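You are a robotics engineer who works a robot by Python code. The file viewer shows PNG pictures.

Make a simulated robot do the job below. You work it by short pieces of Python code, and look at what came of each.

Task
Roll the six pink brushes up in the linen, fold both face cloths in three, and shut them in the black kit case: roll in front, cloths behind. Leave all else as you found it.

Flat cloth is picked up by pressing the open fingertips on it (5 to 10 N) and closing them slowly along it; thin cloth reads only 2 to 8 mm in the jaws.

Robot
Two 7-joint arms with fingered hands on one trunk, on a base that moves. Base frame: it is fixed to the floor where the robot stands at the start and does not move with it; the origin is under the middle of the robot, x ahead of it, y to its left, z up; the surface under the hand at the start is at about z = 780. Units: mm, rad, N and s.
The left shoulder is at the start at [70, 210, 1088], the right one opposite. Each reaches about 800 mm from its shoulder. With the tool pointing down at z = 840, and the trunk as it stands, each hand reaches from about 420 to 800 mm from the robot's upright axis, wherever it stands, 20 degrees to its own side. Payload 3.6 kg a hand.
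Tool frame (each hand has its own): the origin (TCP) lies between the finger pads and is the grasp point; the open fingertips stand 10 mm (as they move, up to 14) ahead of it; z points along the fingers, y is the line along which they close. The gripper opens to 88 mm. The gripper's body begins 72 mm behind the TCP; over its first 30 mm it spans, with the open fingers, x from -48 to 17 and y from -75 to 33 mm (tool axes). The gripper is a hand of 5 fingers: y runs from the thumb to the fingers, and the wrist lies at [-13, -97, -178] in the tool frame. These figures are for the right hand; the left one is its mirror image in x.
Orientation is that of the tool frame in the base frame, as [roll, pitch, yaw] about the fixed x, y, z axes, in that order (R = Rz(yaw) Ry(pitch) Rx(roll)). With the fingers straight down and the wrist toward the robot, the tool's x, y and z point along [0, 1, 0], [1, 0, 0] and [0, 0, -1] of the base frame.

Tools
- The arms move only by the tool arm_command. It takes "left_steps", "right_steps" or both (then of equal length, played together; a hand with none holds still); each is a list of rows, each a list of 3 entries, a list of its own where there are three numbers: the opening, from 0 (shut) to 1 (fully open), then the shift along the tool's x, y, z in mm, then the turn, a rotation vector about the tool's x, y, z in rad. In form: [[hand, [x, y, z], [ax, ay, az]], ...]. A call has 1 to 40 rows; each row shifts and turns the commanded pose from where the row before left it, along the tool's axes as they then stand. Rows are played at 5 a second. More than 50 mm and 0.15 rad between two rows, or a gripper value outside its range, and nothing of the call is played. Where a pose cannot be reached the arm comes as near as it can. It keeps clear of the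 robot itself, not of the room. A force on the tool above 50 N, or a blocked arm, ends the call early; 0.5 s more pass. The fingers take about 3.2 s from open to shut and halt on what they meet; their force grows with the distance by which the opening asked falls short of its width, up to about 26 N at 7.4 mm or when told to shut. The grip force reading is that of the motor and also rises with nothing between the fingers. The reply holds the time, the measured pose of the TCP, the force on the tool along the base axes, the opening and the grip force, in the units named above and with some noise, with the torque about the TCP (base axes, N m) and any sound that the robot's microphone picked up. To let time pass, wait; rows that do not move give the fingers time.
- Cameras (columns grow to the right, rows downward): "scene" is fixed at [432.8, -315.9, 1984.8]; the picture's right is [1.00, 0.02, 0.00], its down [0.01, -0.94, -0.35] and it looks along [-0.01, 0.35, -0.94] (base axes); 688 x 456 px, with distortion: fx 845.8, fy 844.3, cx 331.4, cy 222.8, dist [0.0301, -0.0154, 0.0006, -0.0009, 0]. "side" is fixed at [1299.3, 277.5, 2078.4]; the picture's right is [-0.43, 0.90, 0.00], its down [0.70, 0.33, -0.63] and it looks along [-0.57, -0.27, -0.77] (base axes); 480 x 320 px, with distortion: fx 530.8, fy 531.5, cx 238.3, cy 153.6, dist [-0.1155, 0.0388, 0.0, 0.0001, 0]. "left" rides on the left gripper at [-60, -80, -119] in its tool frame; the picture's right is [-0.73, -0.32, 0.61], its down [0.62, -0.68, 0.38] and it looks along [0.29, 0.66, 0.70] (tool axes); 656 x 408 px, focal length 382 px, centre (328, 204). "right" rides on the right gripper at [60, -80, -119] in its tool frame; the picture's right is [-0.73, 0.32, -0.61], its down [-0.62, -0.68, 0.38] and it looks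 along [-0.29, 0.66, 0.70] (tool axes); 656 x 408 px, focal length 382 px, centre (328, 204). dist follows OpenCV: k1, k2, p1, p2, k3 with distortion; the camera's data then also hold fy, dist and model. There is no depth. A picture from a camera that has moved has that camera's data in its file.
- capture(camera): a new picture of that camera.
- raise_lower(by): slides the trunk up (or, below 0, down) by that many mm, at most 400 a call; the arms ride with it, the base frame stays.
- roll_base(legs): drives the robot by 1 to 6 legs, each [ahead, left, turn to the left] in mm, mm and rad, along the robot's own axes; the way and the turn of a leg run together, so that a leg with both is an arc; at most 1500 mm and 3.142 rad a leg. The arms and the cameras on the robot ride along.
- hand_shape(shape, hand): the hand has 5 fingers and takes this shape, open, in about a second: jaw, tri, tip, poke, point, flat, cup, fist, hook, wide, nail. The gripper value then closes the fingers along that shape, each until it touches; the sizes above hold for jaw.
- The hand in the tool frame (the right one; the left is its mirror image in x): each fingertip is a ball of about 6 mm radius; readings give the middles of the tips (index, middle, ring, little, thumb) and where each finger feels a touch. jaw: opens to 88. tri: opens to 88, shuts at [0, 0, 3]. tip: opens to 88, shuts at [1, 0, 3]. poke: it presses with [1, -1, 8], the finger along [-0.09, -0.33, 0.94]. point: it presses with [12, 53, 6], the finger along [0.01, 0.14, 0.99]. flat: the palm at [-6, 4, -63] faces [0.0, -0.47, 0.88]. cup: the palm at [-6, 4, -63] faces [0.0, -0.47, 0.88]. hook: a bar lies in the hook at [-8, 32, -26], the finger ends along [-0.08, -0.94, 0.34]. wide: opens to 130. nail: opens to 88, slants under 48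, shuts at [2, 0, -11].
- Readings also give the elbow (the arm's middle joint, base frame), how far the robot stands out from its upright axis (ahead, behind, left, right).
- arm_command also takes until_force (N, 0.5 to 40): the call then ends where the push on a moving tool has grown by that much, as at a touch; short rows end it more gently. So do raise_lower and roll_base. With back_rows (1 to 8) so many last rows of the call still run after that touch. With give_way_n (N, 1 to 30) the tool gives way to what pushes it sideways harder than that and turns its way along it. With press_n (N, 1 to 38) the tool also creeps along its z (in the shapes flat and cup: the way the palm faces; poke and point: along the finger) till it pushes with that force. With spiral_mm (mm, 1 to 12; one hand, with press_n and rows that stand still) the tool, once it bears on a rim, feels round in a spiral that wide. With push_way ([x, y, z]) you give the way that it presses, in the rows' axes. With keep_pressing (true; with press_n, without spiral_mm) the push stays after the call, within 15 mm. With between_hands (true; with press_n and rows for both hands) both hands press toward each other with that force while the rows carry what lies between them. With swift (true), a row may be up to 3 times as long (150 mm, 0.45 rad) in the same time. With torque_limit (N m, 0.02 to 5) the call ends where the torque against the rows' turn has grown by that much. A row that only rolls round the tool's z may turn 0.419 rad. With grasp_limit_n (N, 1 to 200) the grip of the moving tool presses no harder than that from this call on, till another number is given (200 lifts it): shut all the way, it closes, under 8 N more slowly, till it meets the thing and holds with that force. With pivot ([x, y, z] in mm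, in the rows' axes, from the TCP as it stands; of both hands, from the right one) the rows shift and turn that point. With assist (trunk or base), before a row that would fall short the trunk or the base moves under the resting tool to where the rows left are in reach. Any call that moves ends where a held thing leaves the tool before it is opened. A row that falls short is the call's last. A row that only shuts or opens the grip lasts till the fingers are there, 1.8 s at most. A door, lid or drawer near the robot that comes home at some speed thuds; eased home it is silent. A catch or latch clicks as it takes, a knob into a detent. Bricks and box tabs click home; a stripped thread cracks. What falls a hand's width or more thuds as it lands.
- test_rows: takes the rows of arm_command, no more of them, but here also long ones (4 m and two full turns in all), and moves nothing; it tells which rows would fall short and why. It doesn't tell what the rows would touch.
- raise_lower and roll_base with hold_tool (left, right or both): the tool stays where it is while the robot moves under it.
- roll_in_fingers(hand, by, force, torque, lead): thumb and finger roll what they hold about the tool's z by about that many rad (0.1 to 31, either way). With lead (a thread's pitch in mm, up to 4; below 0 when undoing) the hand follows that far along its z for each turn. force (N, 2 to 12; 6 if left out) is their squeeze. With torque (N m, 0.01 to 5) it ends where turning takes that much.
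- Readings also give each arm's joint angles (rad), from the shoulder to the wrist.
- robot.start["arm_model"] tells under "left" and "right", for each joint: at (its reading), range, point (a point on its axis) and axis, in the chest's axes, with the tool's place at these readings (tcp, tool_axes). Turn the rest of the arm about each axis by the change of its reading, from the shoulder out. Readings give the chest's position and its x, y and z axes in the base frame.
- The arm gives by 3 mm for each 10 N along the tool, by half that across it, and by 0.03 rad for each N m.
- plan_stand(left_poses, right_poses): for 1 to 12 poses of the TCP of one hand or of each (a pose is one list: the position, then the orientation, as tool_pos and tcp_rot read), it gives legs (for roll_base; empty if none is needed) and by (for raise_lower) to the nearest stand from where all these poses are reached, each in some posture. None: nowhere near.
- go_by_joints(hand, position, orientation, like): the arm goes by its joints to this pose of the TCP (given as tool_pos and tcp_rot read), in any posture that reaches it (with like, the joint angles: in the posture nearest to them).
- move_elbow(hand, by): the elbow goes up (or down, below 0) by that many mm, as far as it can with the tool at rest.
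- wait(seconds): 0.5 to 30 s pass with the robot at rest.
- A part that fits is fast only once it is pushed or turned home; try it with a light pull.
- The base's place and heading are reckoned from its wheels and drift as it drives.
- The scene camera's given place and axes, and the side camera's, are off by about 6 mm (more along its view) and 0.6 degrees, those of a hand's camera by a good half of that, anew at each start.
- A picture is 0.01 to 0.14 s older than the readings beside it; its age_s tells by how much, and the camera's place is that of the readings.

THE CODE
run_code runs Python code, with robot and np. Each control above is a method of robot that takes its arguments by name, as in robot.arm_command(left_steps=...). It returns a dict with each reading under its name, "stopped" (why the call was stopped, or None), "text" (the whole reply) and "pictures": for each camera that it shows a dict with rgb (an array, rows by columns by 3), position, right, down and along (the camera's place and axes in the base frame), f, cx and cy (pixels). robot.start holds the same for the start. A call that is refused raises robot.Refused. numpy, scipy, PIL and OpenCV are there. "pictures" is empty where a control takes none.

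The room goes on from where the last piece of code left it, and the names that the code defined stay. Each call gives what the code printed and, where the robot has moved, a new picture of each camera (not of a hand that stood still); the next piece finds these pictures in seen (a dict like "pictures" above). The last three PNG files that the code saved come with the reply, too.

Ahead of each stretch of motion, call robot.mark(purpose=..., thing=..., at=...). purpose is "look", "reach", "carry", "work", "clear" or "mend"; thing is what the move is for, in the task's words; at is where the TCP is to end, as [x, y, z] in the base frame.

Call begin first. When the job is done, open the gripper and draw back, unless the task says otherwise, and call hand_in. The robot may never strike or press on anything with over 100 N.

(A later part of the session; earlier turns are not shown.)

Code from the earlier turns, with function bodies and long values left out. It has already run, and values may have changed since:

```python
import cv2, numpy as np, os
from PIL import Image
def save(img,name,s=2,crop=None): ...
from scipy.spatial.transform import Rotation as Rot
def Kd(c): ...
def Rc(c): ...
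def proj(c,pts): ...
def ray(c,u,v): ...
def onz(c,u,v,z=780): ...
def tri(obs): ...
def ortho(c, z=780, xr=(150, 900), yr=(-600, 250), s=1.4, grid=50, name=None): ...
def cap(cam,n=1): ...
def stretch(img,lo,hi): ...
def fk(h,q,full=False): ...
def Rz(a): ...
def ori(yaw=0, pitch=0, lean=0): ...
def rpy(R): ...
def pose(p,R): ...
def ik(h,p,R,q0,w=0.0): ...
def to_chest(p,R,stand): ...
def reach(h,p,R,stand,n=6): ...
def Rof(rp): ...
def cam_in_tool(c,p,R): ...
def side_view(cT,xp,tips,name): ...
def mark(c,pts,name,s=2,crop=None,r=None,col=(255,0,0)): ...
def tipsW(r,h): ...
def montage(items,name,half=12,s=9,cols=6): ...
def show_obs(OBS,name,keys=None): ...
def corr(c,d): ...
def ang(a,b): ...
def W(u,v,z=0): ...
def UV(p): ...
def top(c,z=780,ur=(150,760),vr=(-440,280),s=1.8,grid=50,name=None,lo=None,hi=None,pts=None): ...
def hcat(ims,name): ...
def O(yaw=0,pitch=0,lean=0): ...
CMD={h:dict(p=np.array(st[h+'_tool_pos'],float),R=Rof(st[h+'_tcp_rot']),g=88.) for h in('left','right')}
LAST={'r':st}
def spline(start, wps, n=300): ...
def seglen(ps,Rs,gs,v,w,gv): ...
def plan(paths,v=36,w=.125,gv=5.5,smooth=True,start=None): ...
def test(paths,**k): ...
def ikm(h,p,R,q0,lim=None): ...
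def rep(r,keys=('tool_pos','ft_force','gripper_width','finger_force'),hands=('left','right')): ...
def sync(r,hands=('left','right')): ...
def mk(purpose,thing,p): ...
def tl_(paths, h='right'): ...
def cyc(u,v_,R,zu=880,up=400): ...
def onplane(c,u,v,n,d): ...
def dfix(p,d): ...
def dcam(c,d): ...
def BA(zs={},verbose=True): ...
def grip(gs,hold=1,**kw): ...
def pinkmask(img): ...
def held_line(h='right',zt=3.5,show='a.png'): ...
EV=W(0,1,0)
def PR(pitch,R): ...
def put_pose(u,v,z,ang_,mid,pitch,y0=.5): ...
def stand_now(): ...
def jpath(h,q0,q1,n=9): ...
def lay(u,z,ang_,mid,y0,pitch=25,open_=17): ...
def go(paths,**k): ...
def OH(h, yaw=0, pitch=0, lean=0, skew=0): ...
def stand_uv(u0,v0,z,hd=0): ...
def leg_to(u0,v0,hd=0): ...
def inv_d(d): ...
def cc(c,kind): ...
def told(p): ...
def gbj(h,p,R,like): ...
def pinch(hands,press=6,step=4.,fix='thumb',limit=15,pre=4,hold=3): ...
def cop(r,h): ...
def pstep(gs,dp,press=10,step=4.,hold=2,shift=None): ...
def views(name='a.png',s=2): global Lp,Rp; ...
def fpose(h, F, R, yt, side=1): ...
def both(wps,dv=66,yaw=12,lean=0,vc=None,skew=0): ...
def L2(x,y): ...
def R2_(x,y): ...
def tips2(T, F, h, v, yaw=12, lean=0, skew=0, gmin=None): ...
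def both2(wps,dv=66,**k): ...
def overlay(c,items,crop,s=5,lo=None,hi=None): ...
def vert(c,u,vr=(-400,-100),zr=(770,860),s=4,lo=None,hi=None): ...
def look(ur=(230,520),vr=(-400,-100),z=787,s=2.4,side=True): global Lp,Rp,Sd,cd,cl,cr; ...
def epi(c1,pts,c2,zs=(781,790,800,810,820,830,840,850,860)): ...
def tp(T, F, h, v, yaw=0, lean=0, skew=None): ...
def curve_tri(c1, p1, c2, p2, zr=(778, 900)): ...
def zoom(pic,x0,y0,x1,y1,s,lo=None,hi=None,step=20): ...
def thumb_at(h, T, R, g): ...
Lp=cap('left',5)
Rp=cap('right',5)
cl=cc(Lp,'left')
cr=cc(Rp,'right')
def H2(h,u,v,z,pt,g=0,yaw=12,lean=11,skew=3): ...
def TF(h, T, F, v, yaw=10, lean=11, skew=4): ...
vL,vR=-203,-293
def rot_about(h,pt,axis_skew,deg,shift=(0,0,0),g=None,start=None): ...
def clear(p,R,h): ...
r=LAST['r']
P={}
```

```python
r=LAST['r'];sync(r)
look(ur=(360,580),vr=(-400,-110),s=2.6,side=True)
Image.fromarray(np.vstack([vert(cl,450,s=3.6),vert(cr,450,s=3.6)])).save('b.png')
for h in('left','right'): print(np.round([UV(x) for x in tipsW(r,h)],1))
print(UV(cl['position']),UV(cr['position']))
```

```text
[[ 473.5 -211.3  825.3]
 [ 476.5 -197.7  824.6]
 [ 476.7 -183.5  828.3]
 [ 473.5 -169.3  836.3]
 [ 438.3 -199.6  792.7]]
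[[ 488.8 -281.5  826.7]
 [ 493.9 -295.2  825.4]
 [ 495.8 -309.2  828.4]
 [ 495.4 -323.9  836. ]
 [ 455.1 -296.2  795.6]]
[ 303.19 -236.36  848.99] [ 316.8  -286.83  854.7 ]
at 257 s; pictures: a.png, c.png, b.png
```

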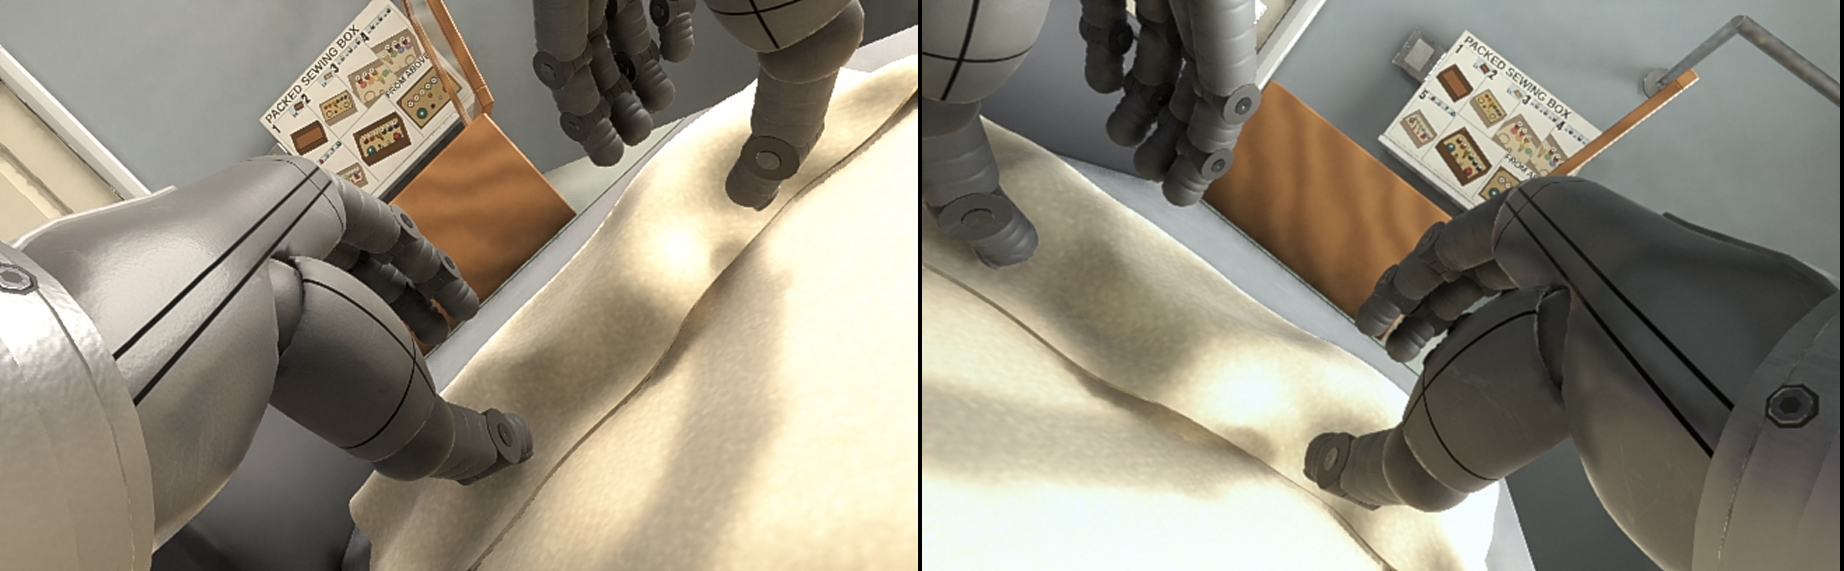

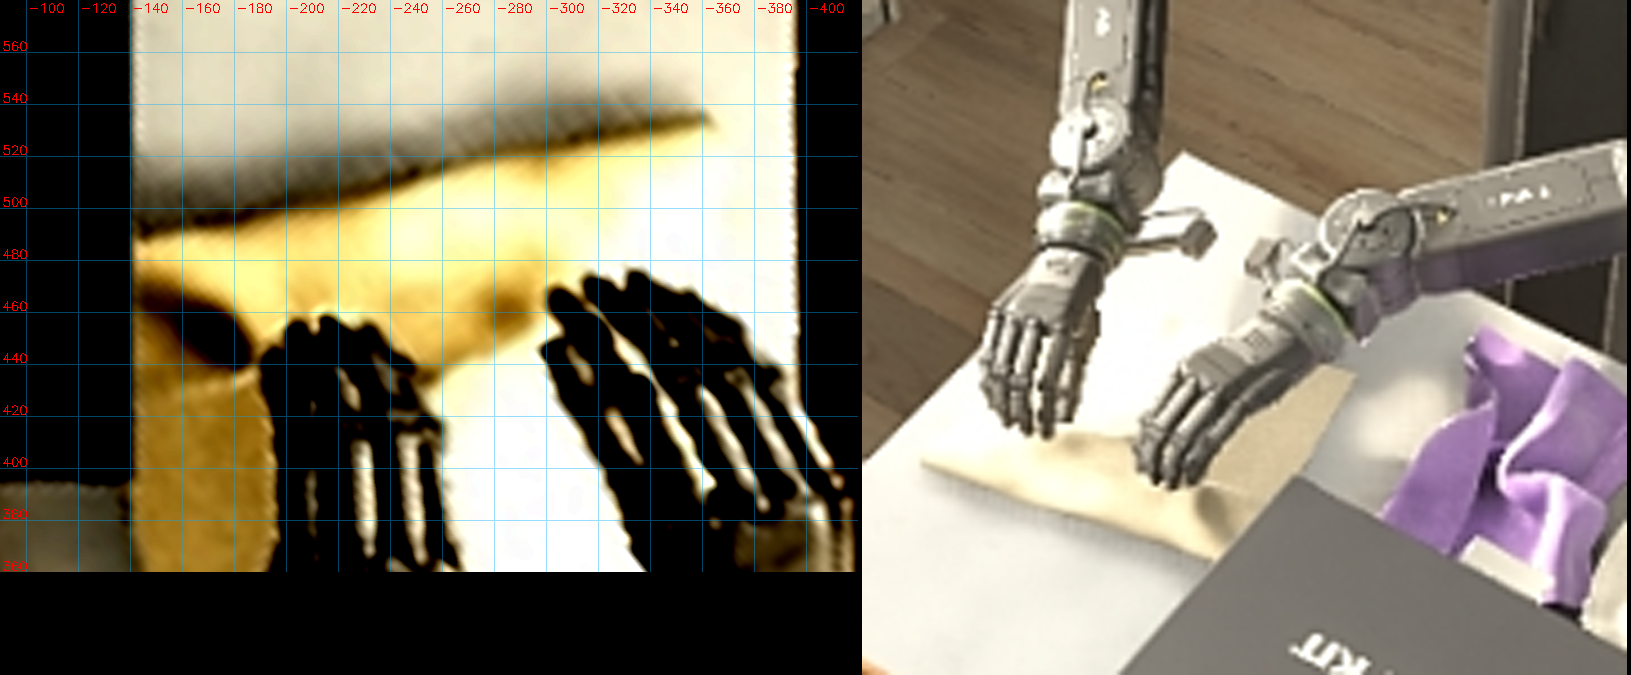

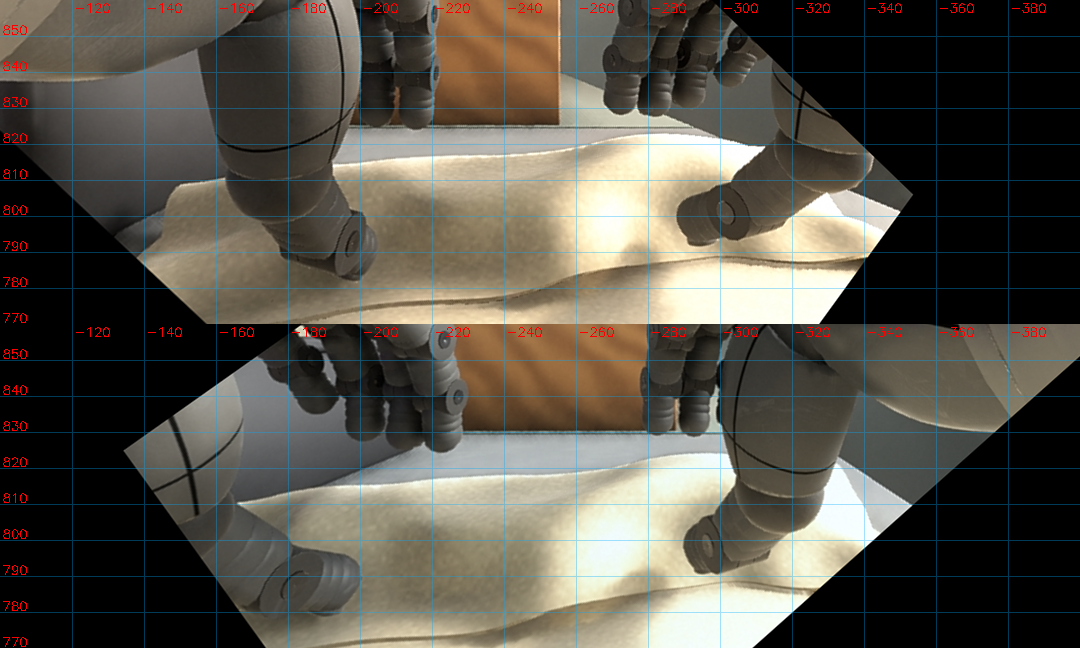

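```python
Sd=cap('side',12);cd=cc(Sd,'side');Sc=cap('scene',3);cs=cc(Sc,'scene')
hcat([top(cd,783,(260,570),(-420,-80),2.6,20,lo=120,hi=255),top(cd,783,(260,570),(-420,-80),2.6,20,lo=225,hi=255)],'a.png')
hcat([top(cl,782,(360,600),(-400,-110),2.8,20),top(cr,782,(360,600),(-400,-110),2.8,20)],'b.png')
```

```text
at 257 s; pictures: a.png, b.png
```

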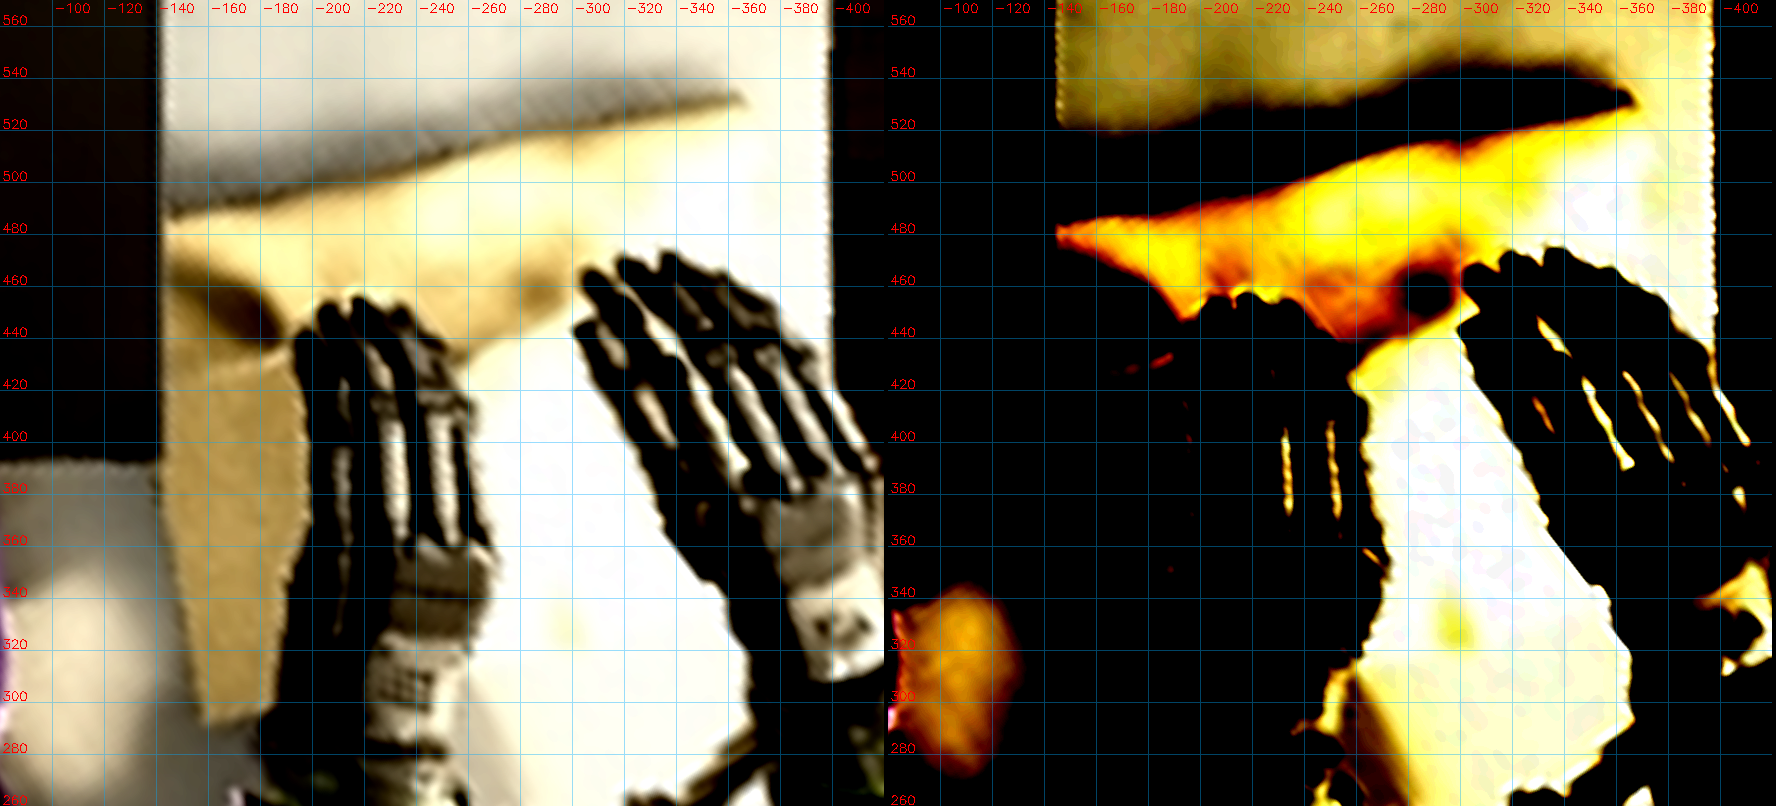

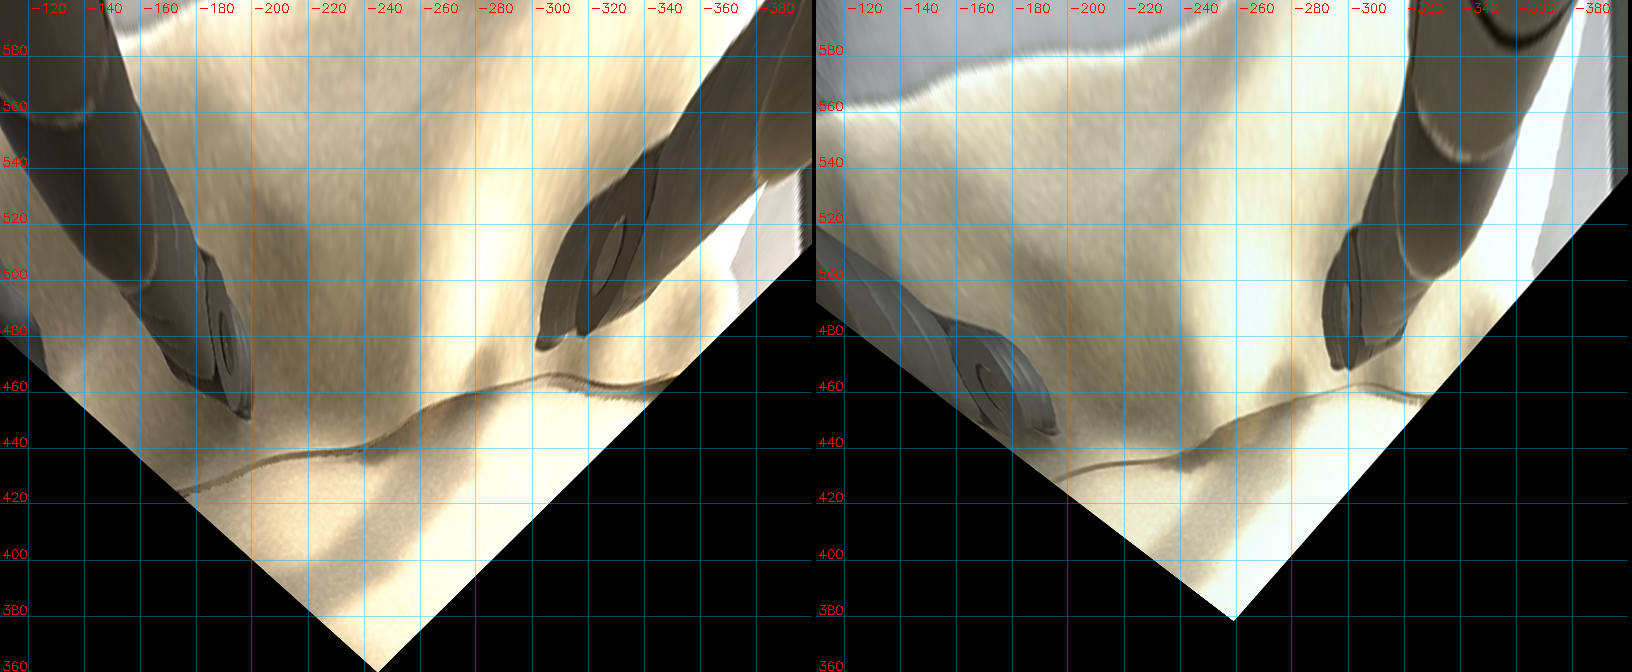

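```python
LF=dict(o=np.array([484.,-250.]),sk=11.)
def L2(a,b,z):
    c,s=np.cos(np.radians(LF['sk'])),np.sin(np.radians(LF['sk']))
    return W(LF['o'][0]+a*c-b*s,LF['o'][1]+a*s+b*c,z)
def AB(p):
    q=UV(p);c,s=np.cos(np.radians(LF['sk'])),np.sin(np.radians(LF['sk']));d=q[:2]-LF['o']
    return np.array([d[0]*c+d[1]*s,-d[0]*s+d[1]*c,q[2]]).round(1)
def TL(h,T,F,b,yaw=8,lean=11):
    # thumb tip at (a,z)=T and lateral b; fingertips at (a,z)=F; in the linen's frame
    T=np.array(T,float);F=np.array(F,float);d=F-T;L=np.linalg.norm(d)/np.cos(np.radians(yaw));pt=np.degrees(np.arctan2(-d[1],d[0]))
    R=Rz(np.radians(LF['sk']))@OH(h,yaw,pt,lean,0);g=float(np.clip(L-12,0,88))
    return L2(T[0],b,T[1])-R@np.array([0,-(g/2+6),2.8]),R,g
def topL(c,z,ar,br,s=2.6,lo=None,hi=None,grid=20):
    H=int((ar[1]-ar[0])*s);Wd=int((br[1]-br[0])*s)
    A=ar[1]-(np.arange(H)+.5)/s;B=br[1]-(np.arange(Wd)+.5)/s
    AA,BB=np.meshgrid(A,B,indexing='ij');o=L2(0,0,z);ea=L2(1,0,z)-o;eb=L2(0,1,z)-o
    uv=proj(c,o+AA.reshape(-1,1)*ea+BB.reshape(-1,1)*eb)-.5
    im=cv2.remap(np.ascontiguousarray(c['rgb']),uv[:,0].reshape(H,Wd).astype(np.float32),uv[:,1].reshape(H,Wd).astype(np.float32),cv2.INTER_CUBIC)
    if lo is not None: im=stretch(im,lo,hi)
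    ov=im.copy();us=range(int(np.ceil(ar[0]/grid))*grid,int(ar[1]),grid);vs=range(int(np.ceil(br[0]/grid))*grid,int(br[1]),grid)
    for x in us: r=int((ar[1]-x)*s);cv2.line(ov,(0,r),(Wd,r),(0,170,255),1)
    for y in vs: r=int((br[1]-y)*s);cv2.line(ov,(r,0),(r,H),(0,170,255),1)
    im=cv2.addWeighted(im,.65,ov,.35,0)
    for x in us: cv2.putText(im,str(x),(2,int((ar[1]-x)*s)-2),0,.42,(255,0,0),1)
    for y in vs: cv2.putText(im,str(y),(int((br[1]-y)*s)+2,12),0,.42,(255,0,0),1)
    return im
def lookL(ar=(-120,100),br=(-150,150),z=785,s=2.6):
    global Lp,Rp,Sd,cl,cr,cd
    Lp=cap('left',2);Rp=cap('right',2);cl=cc(Lp,'left');cr=cc(Rp,'right');Sd=cap('side',6);cd=cc(Sd,'side')
    hcat([cv2.resize(Lp['rgb'],None,fx=1.4,fy=1.4,interpolation=cv2.INTER_CUBIC),cv2.resize(Rp['rgb'],None,fx=1.4,fy=1.4,interpolation=cv2.INTER_CUBIC)],'a.png')
    hcat([topL(cl,z,ar,br,s),topL(cr,z,ar,br,s)],'b.png')
    hcat([topL(cd,z,(-200,80),br,s,lo=140,hi=255),cv2.resize(Sd['rgb'][60:190,130:280],None,fx=5.5,fy=5.5,interpolation=cv2.INTER_CUBIC)],'c.png')
    r=LAST['r']
    for h in('left','right'): print(h,[list(AB(x)) for x in tipsW(r,h)[[0,1,2,4]]])
np.set_printoptions(legacy='1.25')
bL,bR=48,-52
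P={'left':[TL('left',(-52,795),(10,828),bL),TL('left',(-51,790),(32,816),bL),TL('left',(-51,787.9),(31,802),bL)],
   'right':[TL('right',(-46,796),(14,829),bR),TL('right',(-45,790),(37,816),bR),TL('right',(-45,787.9),(36,802),bR)]}
mk('work','linen',P['right'][-1][0])
r=go(P,v=14,w=.1,gv=6,grasp_limit_n=8)
P={'left':[TL('left',(-51,787.9),F,bL) for F in((15,804),(-5,805.5),(-20,805),(-28,804))],
   'right':[TL('right',(-45,787.9),F,bR) for F in((20,804),(0,805.5),(-14,805),(-22,804))]}
try: r=go(P,v=10,w=.08,gv=4.5)
except RuntimeError as e: print(e)
lookL()
```

```text
rows 9 t 259.8 stopped: None
  left uvz [ 465.11 -210.16  798.3 ] ypl [ 2.99 -9.81 -9.71] F [-0.2  -0.03  0.7 ] w 65.1 grip 0.5 {}
  right uvz [ 487.94 -296.67  798.2 ] ypl [19.   -9.92  9.71] F [-0.53 -1.19 -0.3 ] w 72.5 grip 0.0 {}
rows 13 t 263.0 stopped: None
  left uvz [ 434.61 -212.39  799.2 ] ypl [  1.2  -34.69  -5.51] F [0.91 0.03 3.5 ] w 20.0 grip 8.6 {'left_touch': [[-5.9, 11.4, 3.3], None, None, None, None]}
  right uvz [ 457.84 -305.81  799.6 ] ypl [ 21.12 -34.53   5.29] F [-2.06 -1.82  0.2 ] w 18.6 grip 8.4 {}
left [[-28.0, 39.1, 806.4], [-26.1, 52.2, 805.1], [-25.0, 66.6, 803.9], [-47.6, 45.4, 794.5]]
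right [[-24.0, -41.8, 806.3], [-21.2, -56.1, 804.1], [-21.9, -70.0, 803.7], [-43.7, -50.2, 793.5]]
at 264 s; pictures: scene, right, left, side, a.png, b.png, c.png
```

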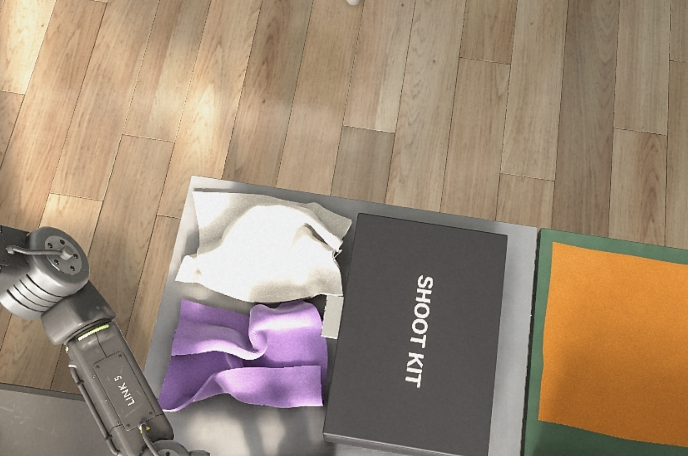

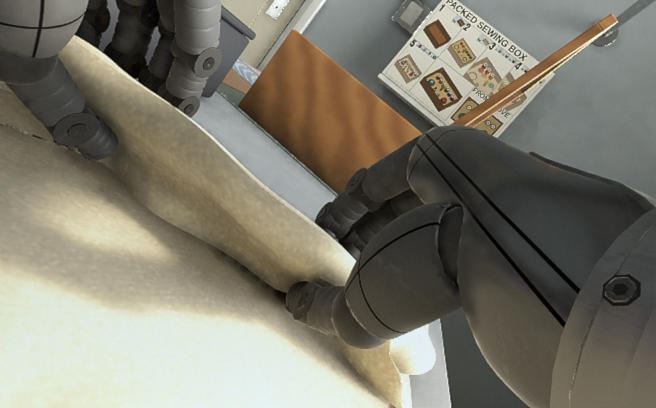

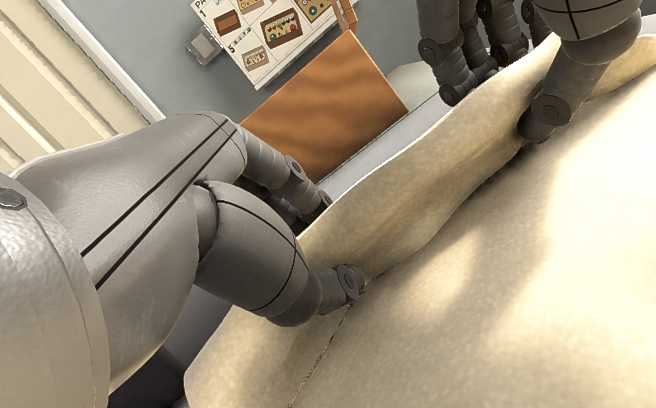

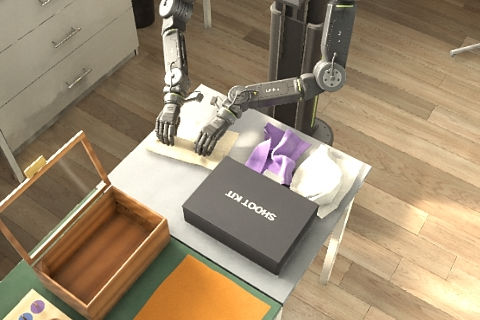

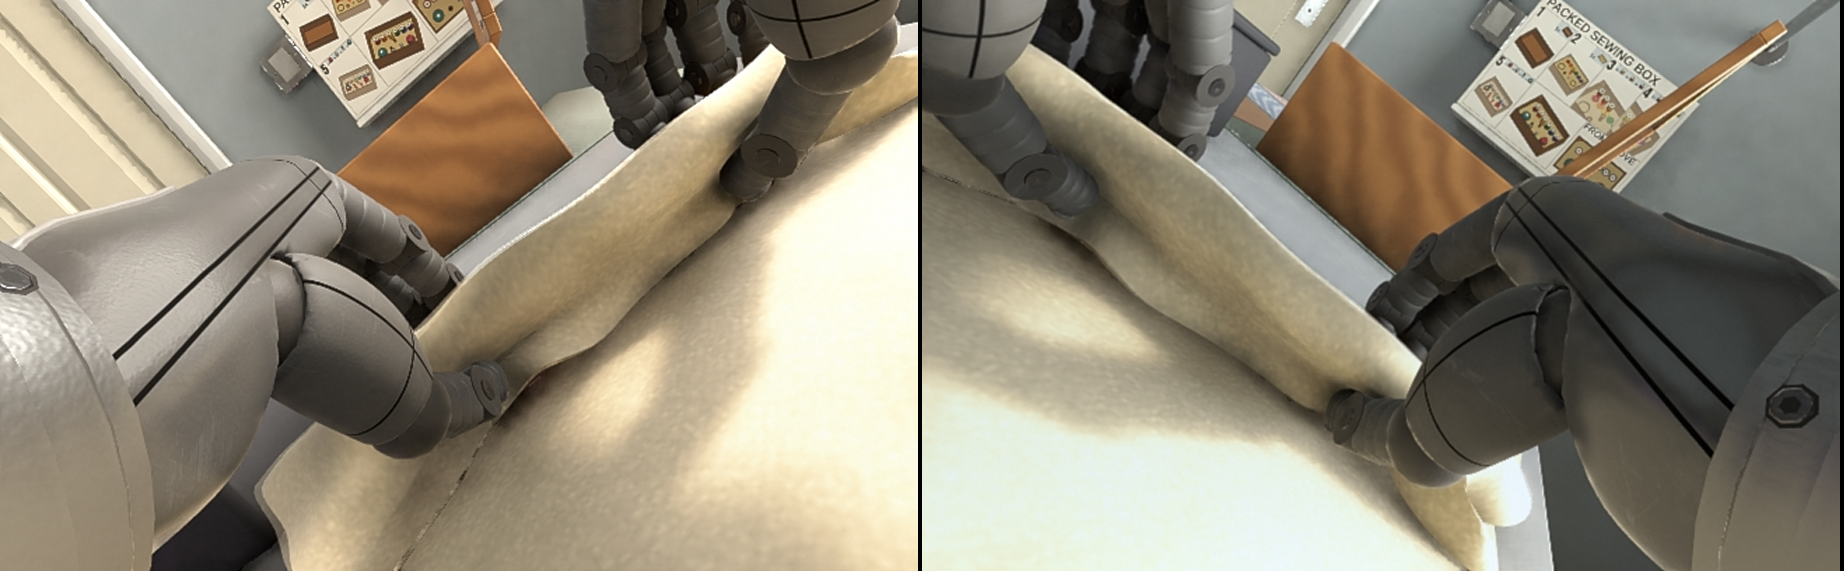

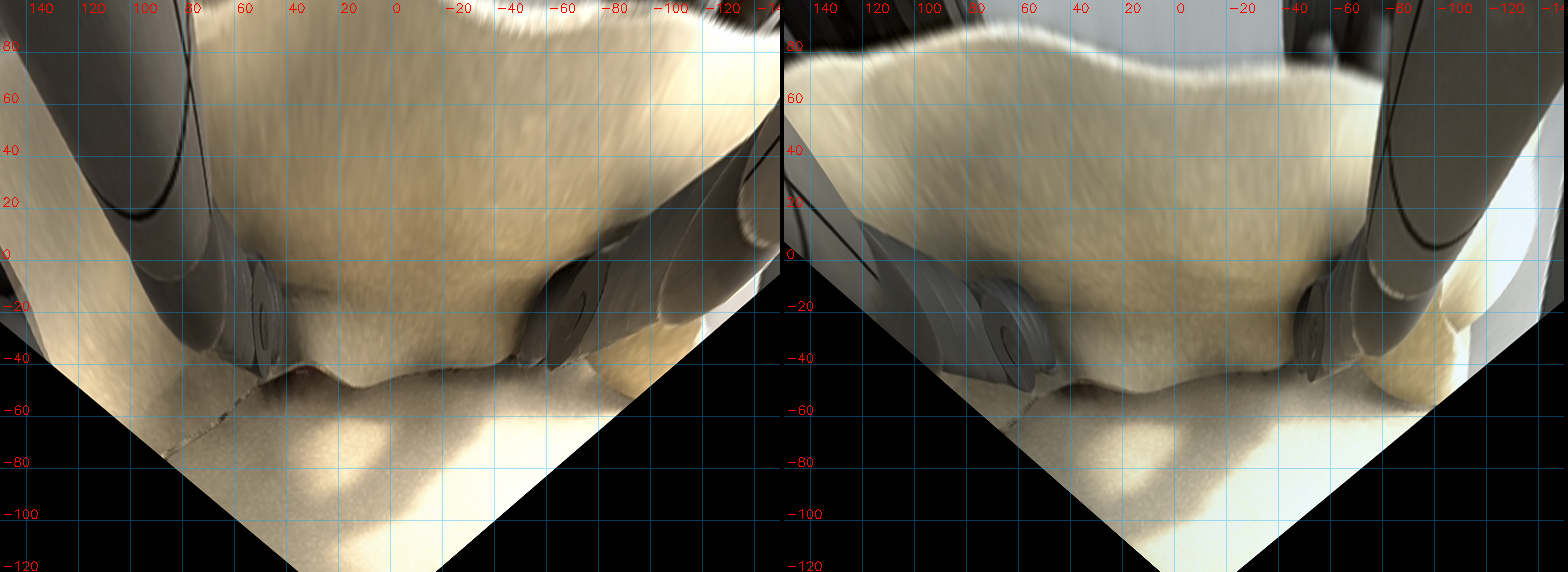

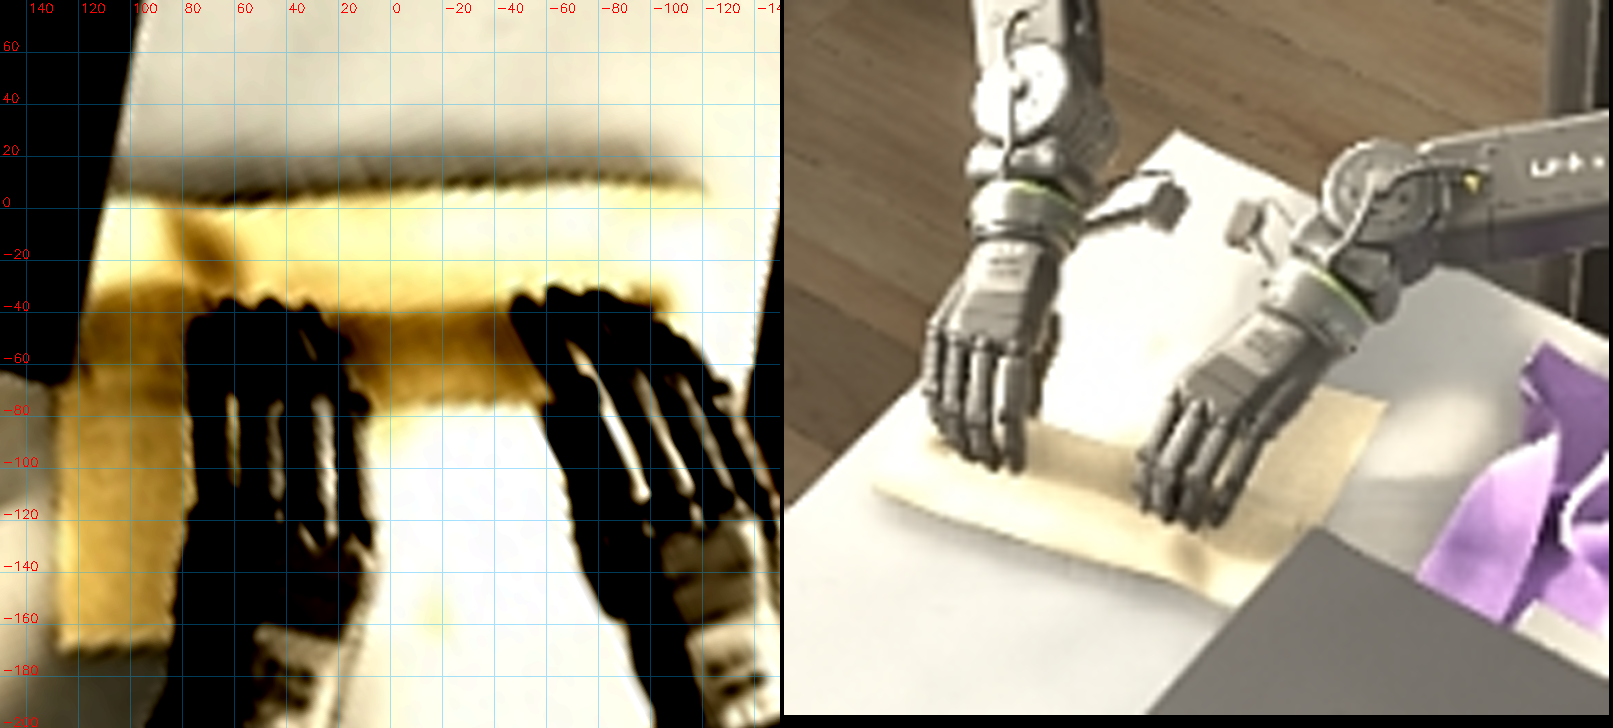

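```python
Lp=cap('left',8);Rp=cap('right',8);cl=cc(Lp,'left');cr=cc(Rp,'right')
def vertL(c,a,br=(-140,140),zr=(770,845),s=5,lo=None,hi=None):
    H=int((zr[1]-zr[0])*s);Wd=int((br[1]-br[0])*s)
    Z=zr[1]-(np.arange(H)+.5)/s;B=br[1]-(np.arange(Wd)+.5)/s
    ZZ,BB=np.meshgrid(Z,B,indexing='ij');o=L2(a,0,0);eb=L2(a,1,0)-o
    uv=proj(c,o+BB.reshape(-1,1)*eb+ZZ.reshape(-1,1)*np.array([0,0,1.]))-.5
    im=cv2.remap(np.ascontiguousarray(c['rgb']),uv[:,0].reshape(H,Wd).astype(np.float32),uv[:,1].reshape(H,Wd).astype(np.float32),cv2.INTER_CUBIC)
    if lo is not None: im=stretch(im,lo,hi)
    ov=im.copy();zs=range(int(np.ceil(zr[0]/10))*10,int(zr[1]),10);vs=range(int(np.ceil(br[0]/20))*20,int(br[1]),20)
    for x in zs: r=int((zr[1]-x)*s);cv2.line(ov,(0,r),(Wd,r),(0,170,255),1)
    for y in vs: r=int((br[1]-y)*s);cv2.line(ov,(r,0),(r,H),(0,170,255),1)
    im=cv2.addWeighted(im,.75,ov,.25,0)
    for x in zs: cv2.putText(im,str(x),(2,int((zr[1]-x)*s)-2),0,.42,(255,0,0),1)
    for y in vs: cv2.putText(im,str(y),(int((br[1]-y)*s)+2,12),0,.42,(255,0,0),1)
    return im
Image.fromarray(np.vstack([vertL(cl,-42,s=5.5),vertL(cr,-42,s=5.5)])).save('a.png')
g_=lambda im:(255*(im/255.)**.6).astype(np.uint8)
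hcat([cv2.resize(g_(Lp['rgb'][40:408,170:656]),None,fx=2.1,fy=2.1,interpolation=cv2.INTER_CUBIC),cv2.resize(g_(Rp['rgb'][40:408,0:460]),None,fx=2.1,fy=2.1,interpolation=cv2.INTER_CUBIC)],'b.png')
r=LAST['r'];print(AB(cl['position']),AB(cr['position']),r['left_fingertips'],r['right_fingertips'])
```

```text
[-189.3   25.1  855.4] [-182.3  -26.   859.2] [[-4.6, 15.9, 2.7], [8.6, 14.8, 2.3], [22.9, 13.1, 1.1], [34.9, 13.4, -9.3], [-2.0, -7.6, 0.6]] [[5.5, 15.0, 2.7], [-9.2, 13.9, 3.3], [-22.6, 11.1, 0.6], [-36.0, 12.1, -9.9], [0.8, -9.5, 0.9]]
at 264 s; pictures: a.png, b.png
```

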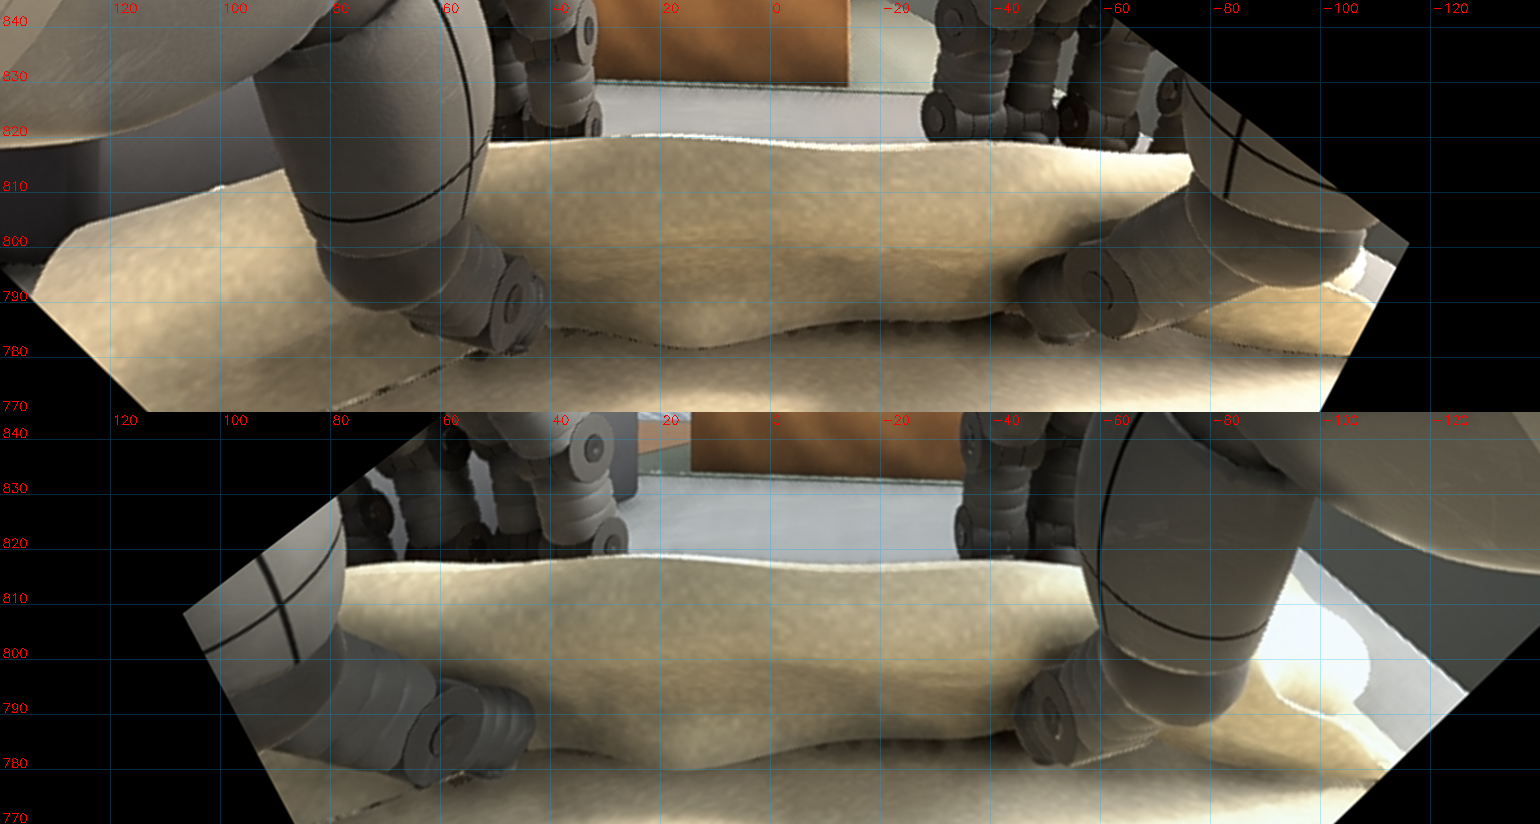

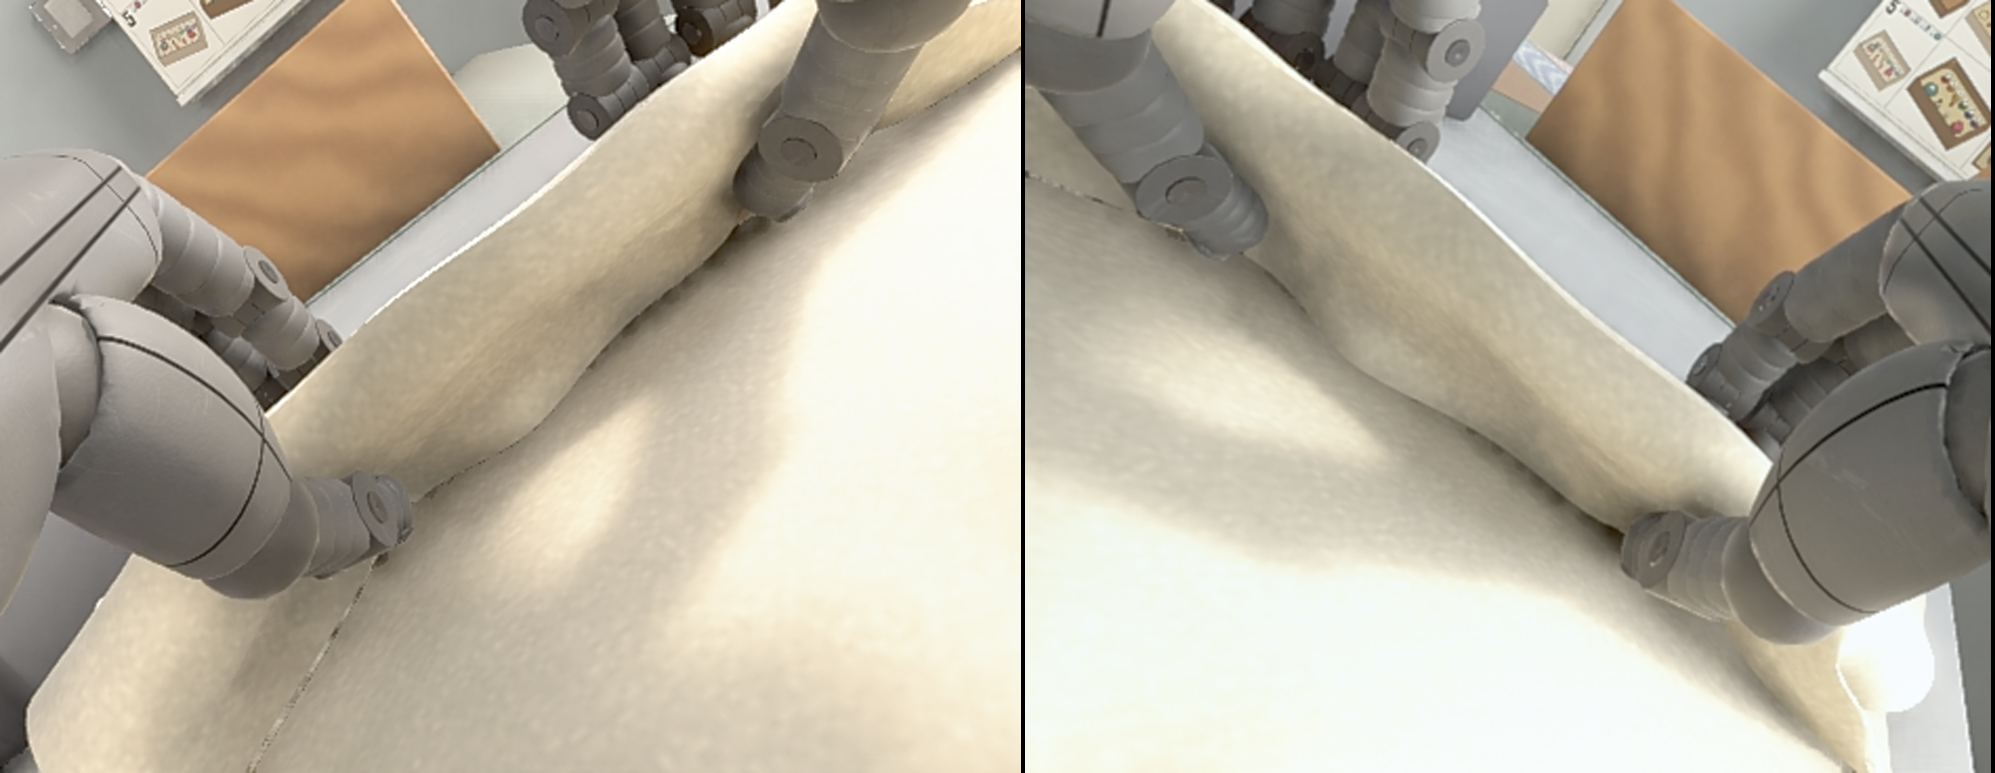

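```python
sync(LAST['r'])
def CL(h,a,b,z,pt,g,yaw=8,lean=11): return (L2(a,b,z),Rz(np.radians(LF['sk']))@OH(h,yaw,pt,lean,0),g)
print(AB(CMD['left']['p']),AB(CMD['right']['p']))
P={'left':[CL('left',-41.5,46,802,-31,23),CL('left',-42,46,812,-18,22),CL('left',-42,46,813.5,-15,10),CL('left',-42,46,813.5,-15,0)],
   'right':[CL('right',-37.5,-50,802,-31,23),CL('right',-38,-50,812,-18,22),CL('right',-38,-50,813,-15,10),CL('right',-38,-50,813,-15,0)]}
mk('work','linen',P['right'][-1][0])
try: r=go(P,v=6,w=.08,gv=4,hold=1,grasp_limit_n=6)
except RuntimeError as e: print(e)
lookL()
Image.fromarray(np.vstack([vertL(cl,-42,s=5),vertL(cr,-42,s=5)])).save('b.png')
```

```text
[-41.3  46.3 799.2] [-36.3 -49.8 799.6]
rows 11 t 267.6 stopped: None
  left uvz [ 433.79 -213.01  812.4 ] ypl [  2.89 -14.71  -8.83] F [ 0.14 -0.28 -0.1 ] w 13.1 grip 3.7 {}
  right uvz [ 456.9  -306.25  812.4 ] ypl [ 18.83 -14.99   8.9 ] F [ 0.05 -1.71 -0.3 ] w 9.9 grip 5.8 {}
left [[-30.1, 38.1, 812.5], [-29.0, 52.2, 811.1], [-29.0, 67.8, 809.6], [-55.0, 47.5, 807.2]]
right [[-26.4, -42.4, 812.9], [-24.3, -57.1, 812.2], [-24.1, -72.4, 809.9], [-48.0, -51.0, 808.1]]
at 269 s; pictures: scene, right, left, side, a.png, c.png, b.png
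```

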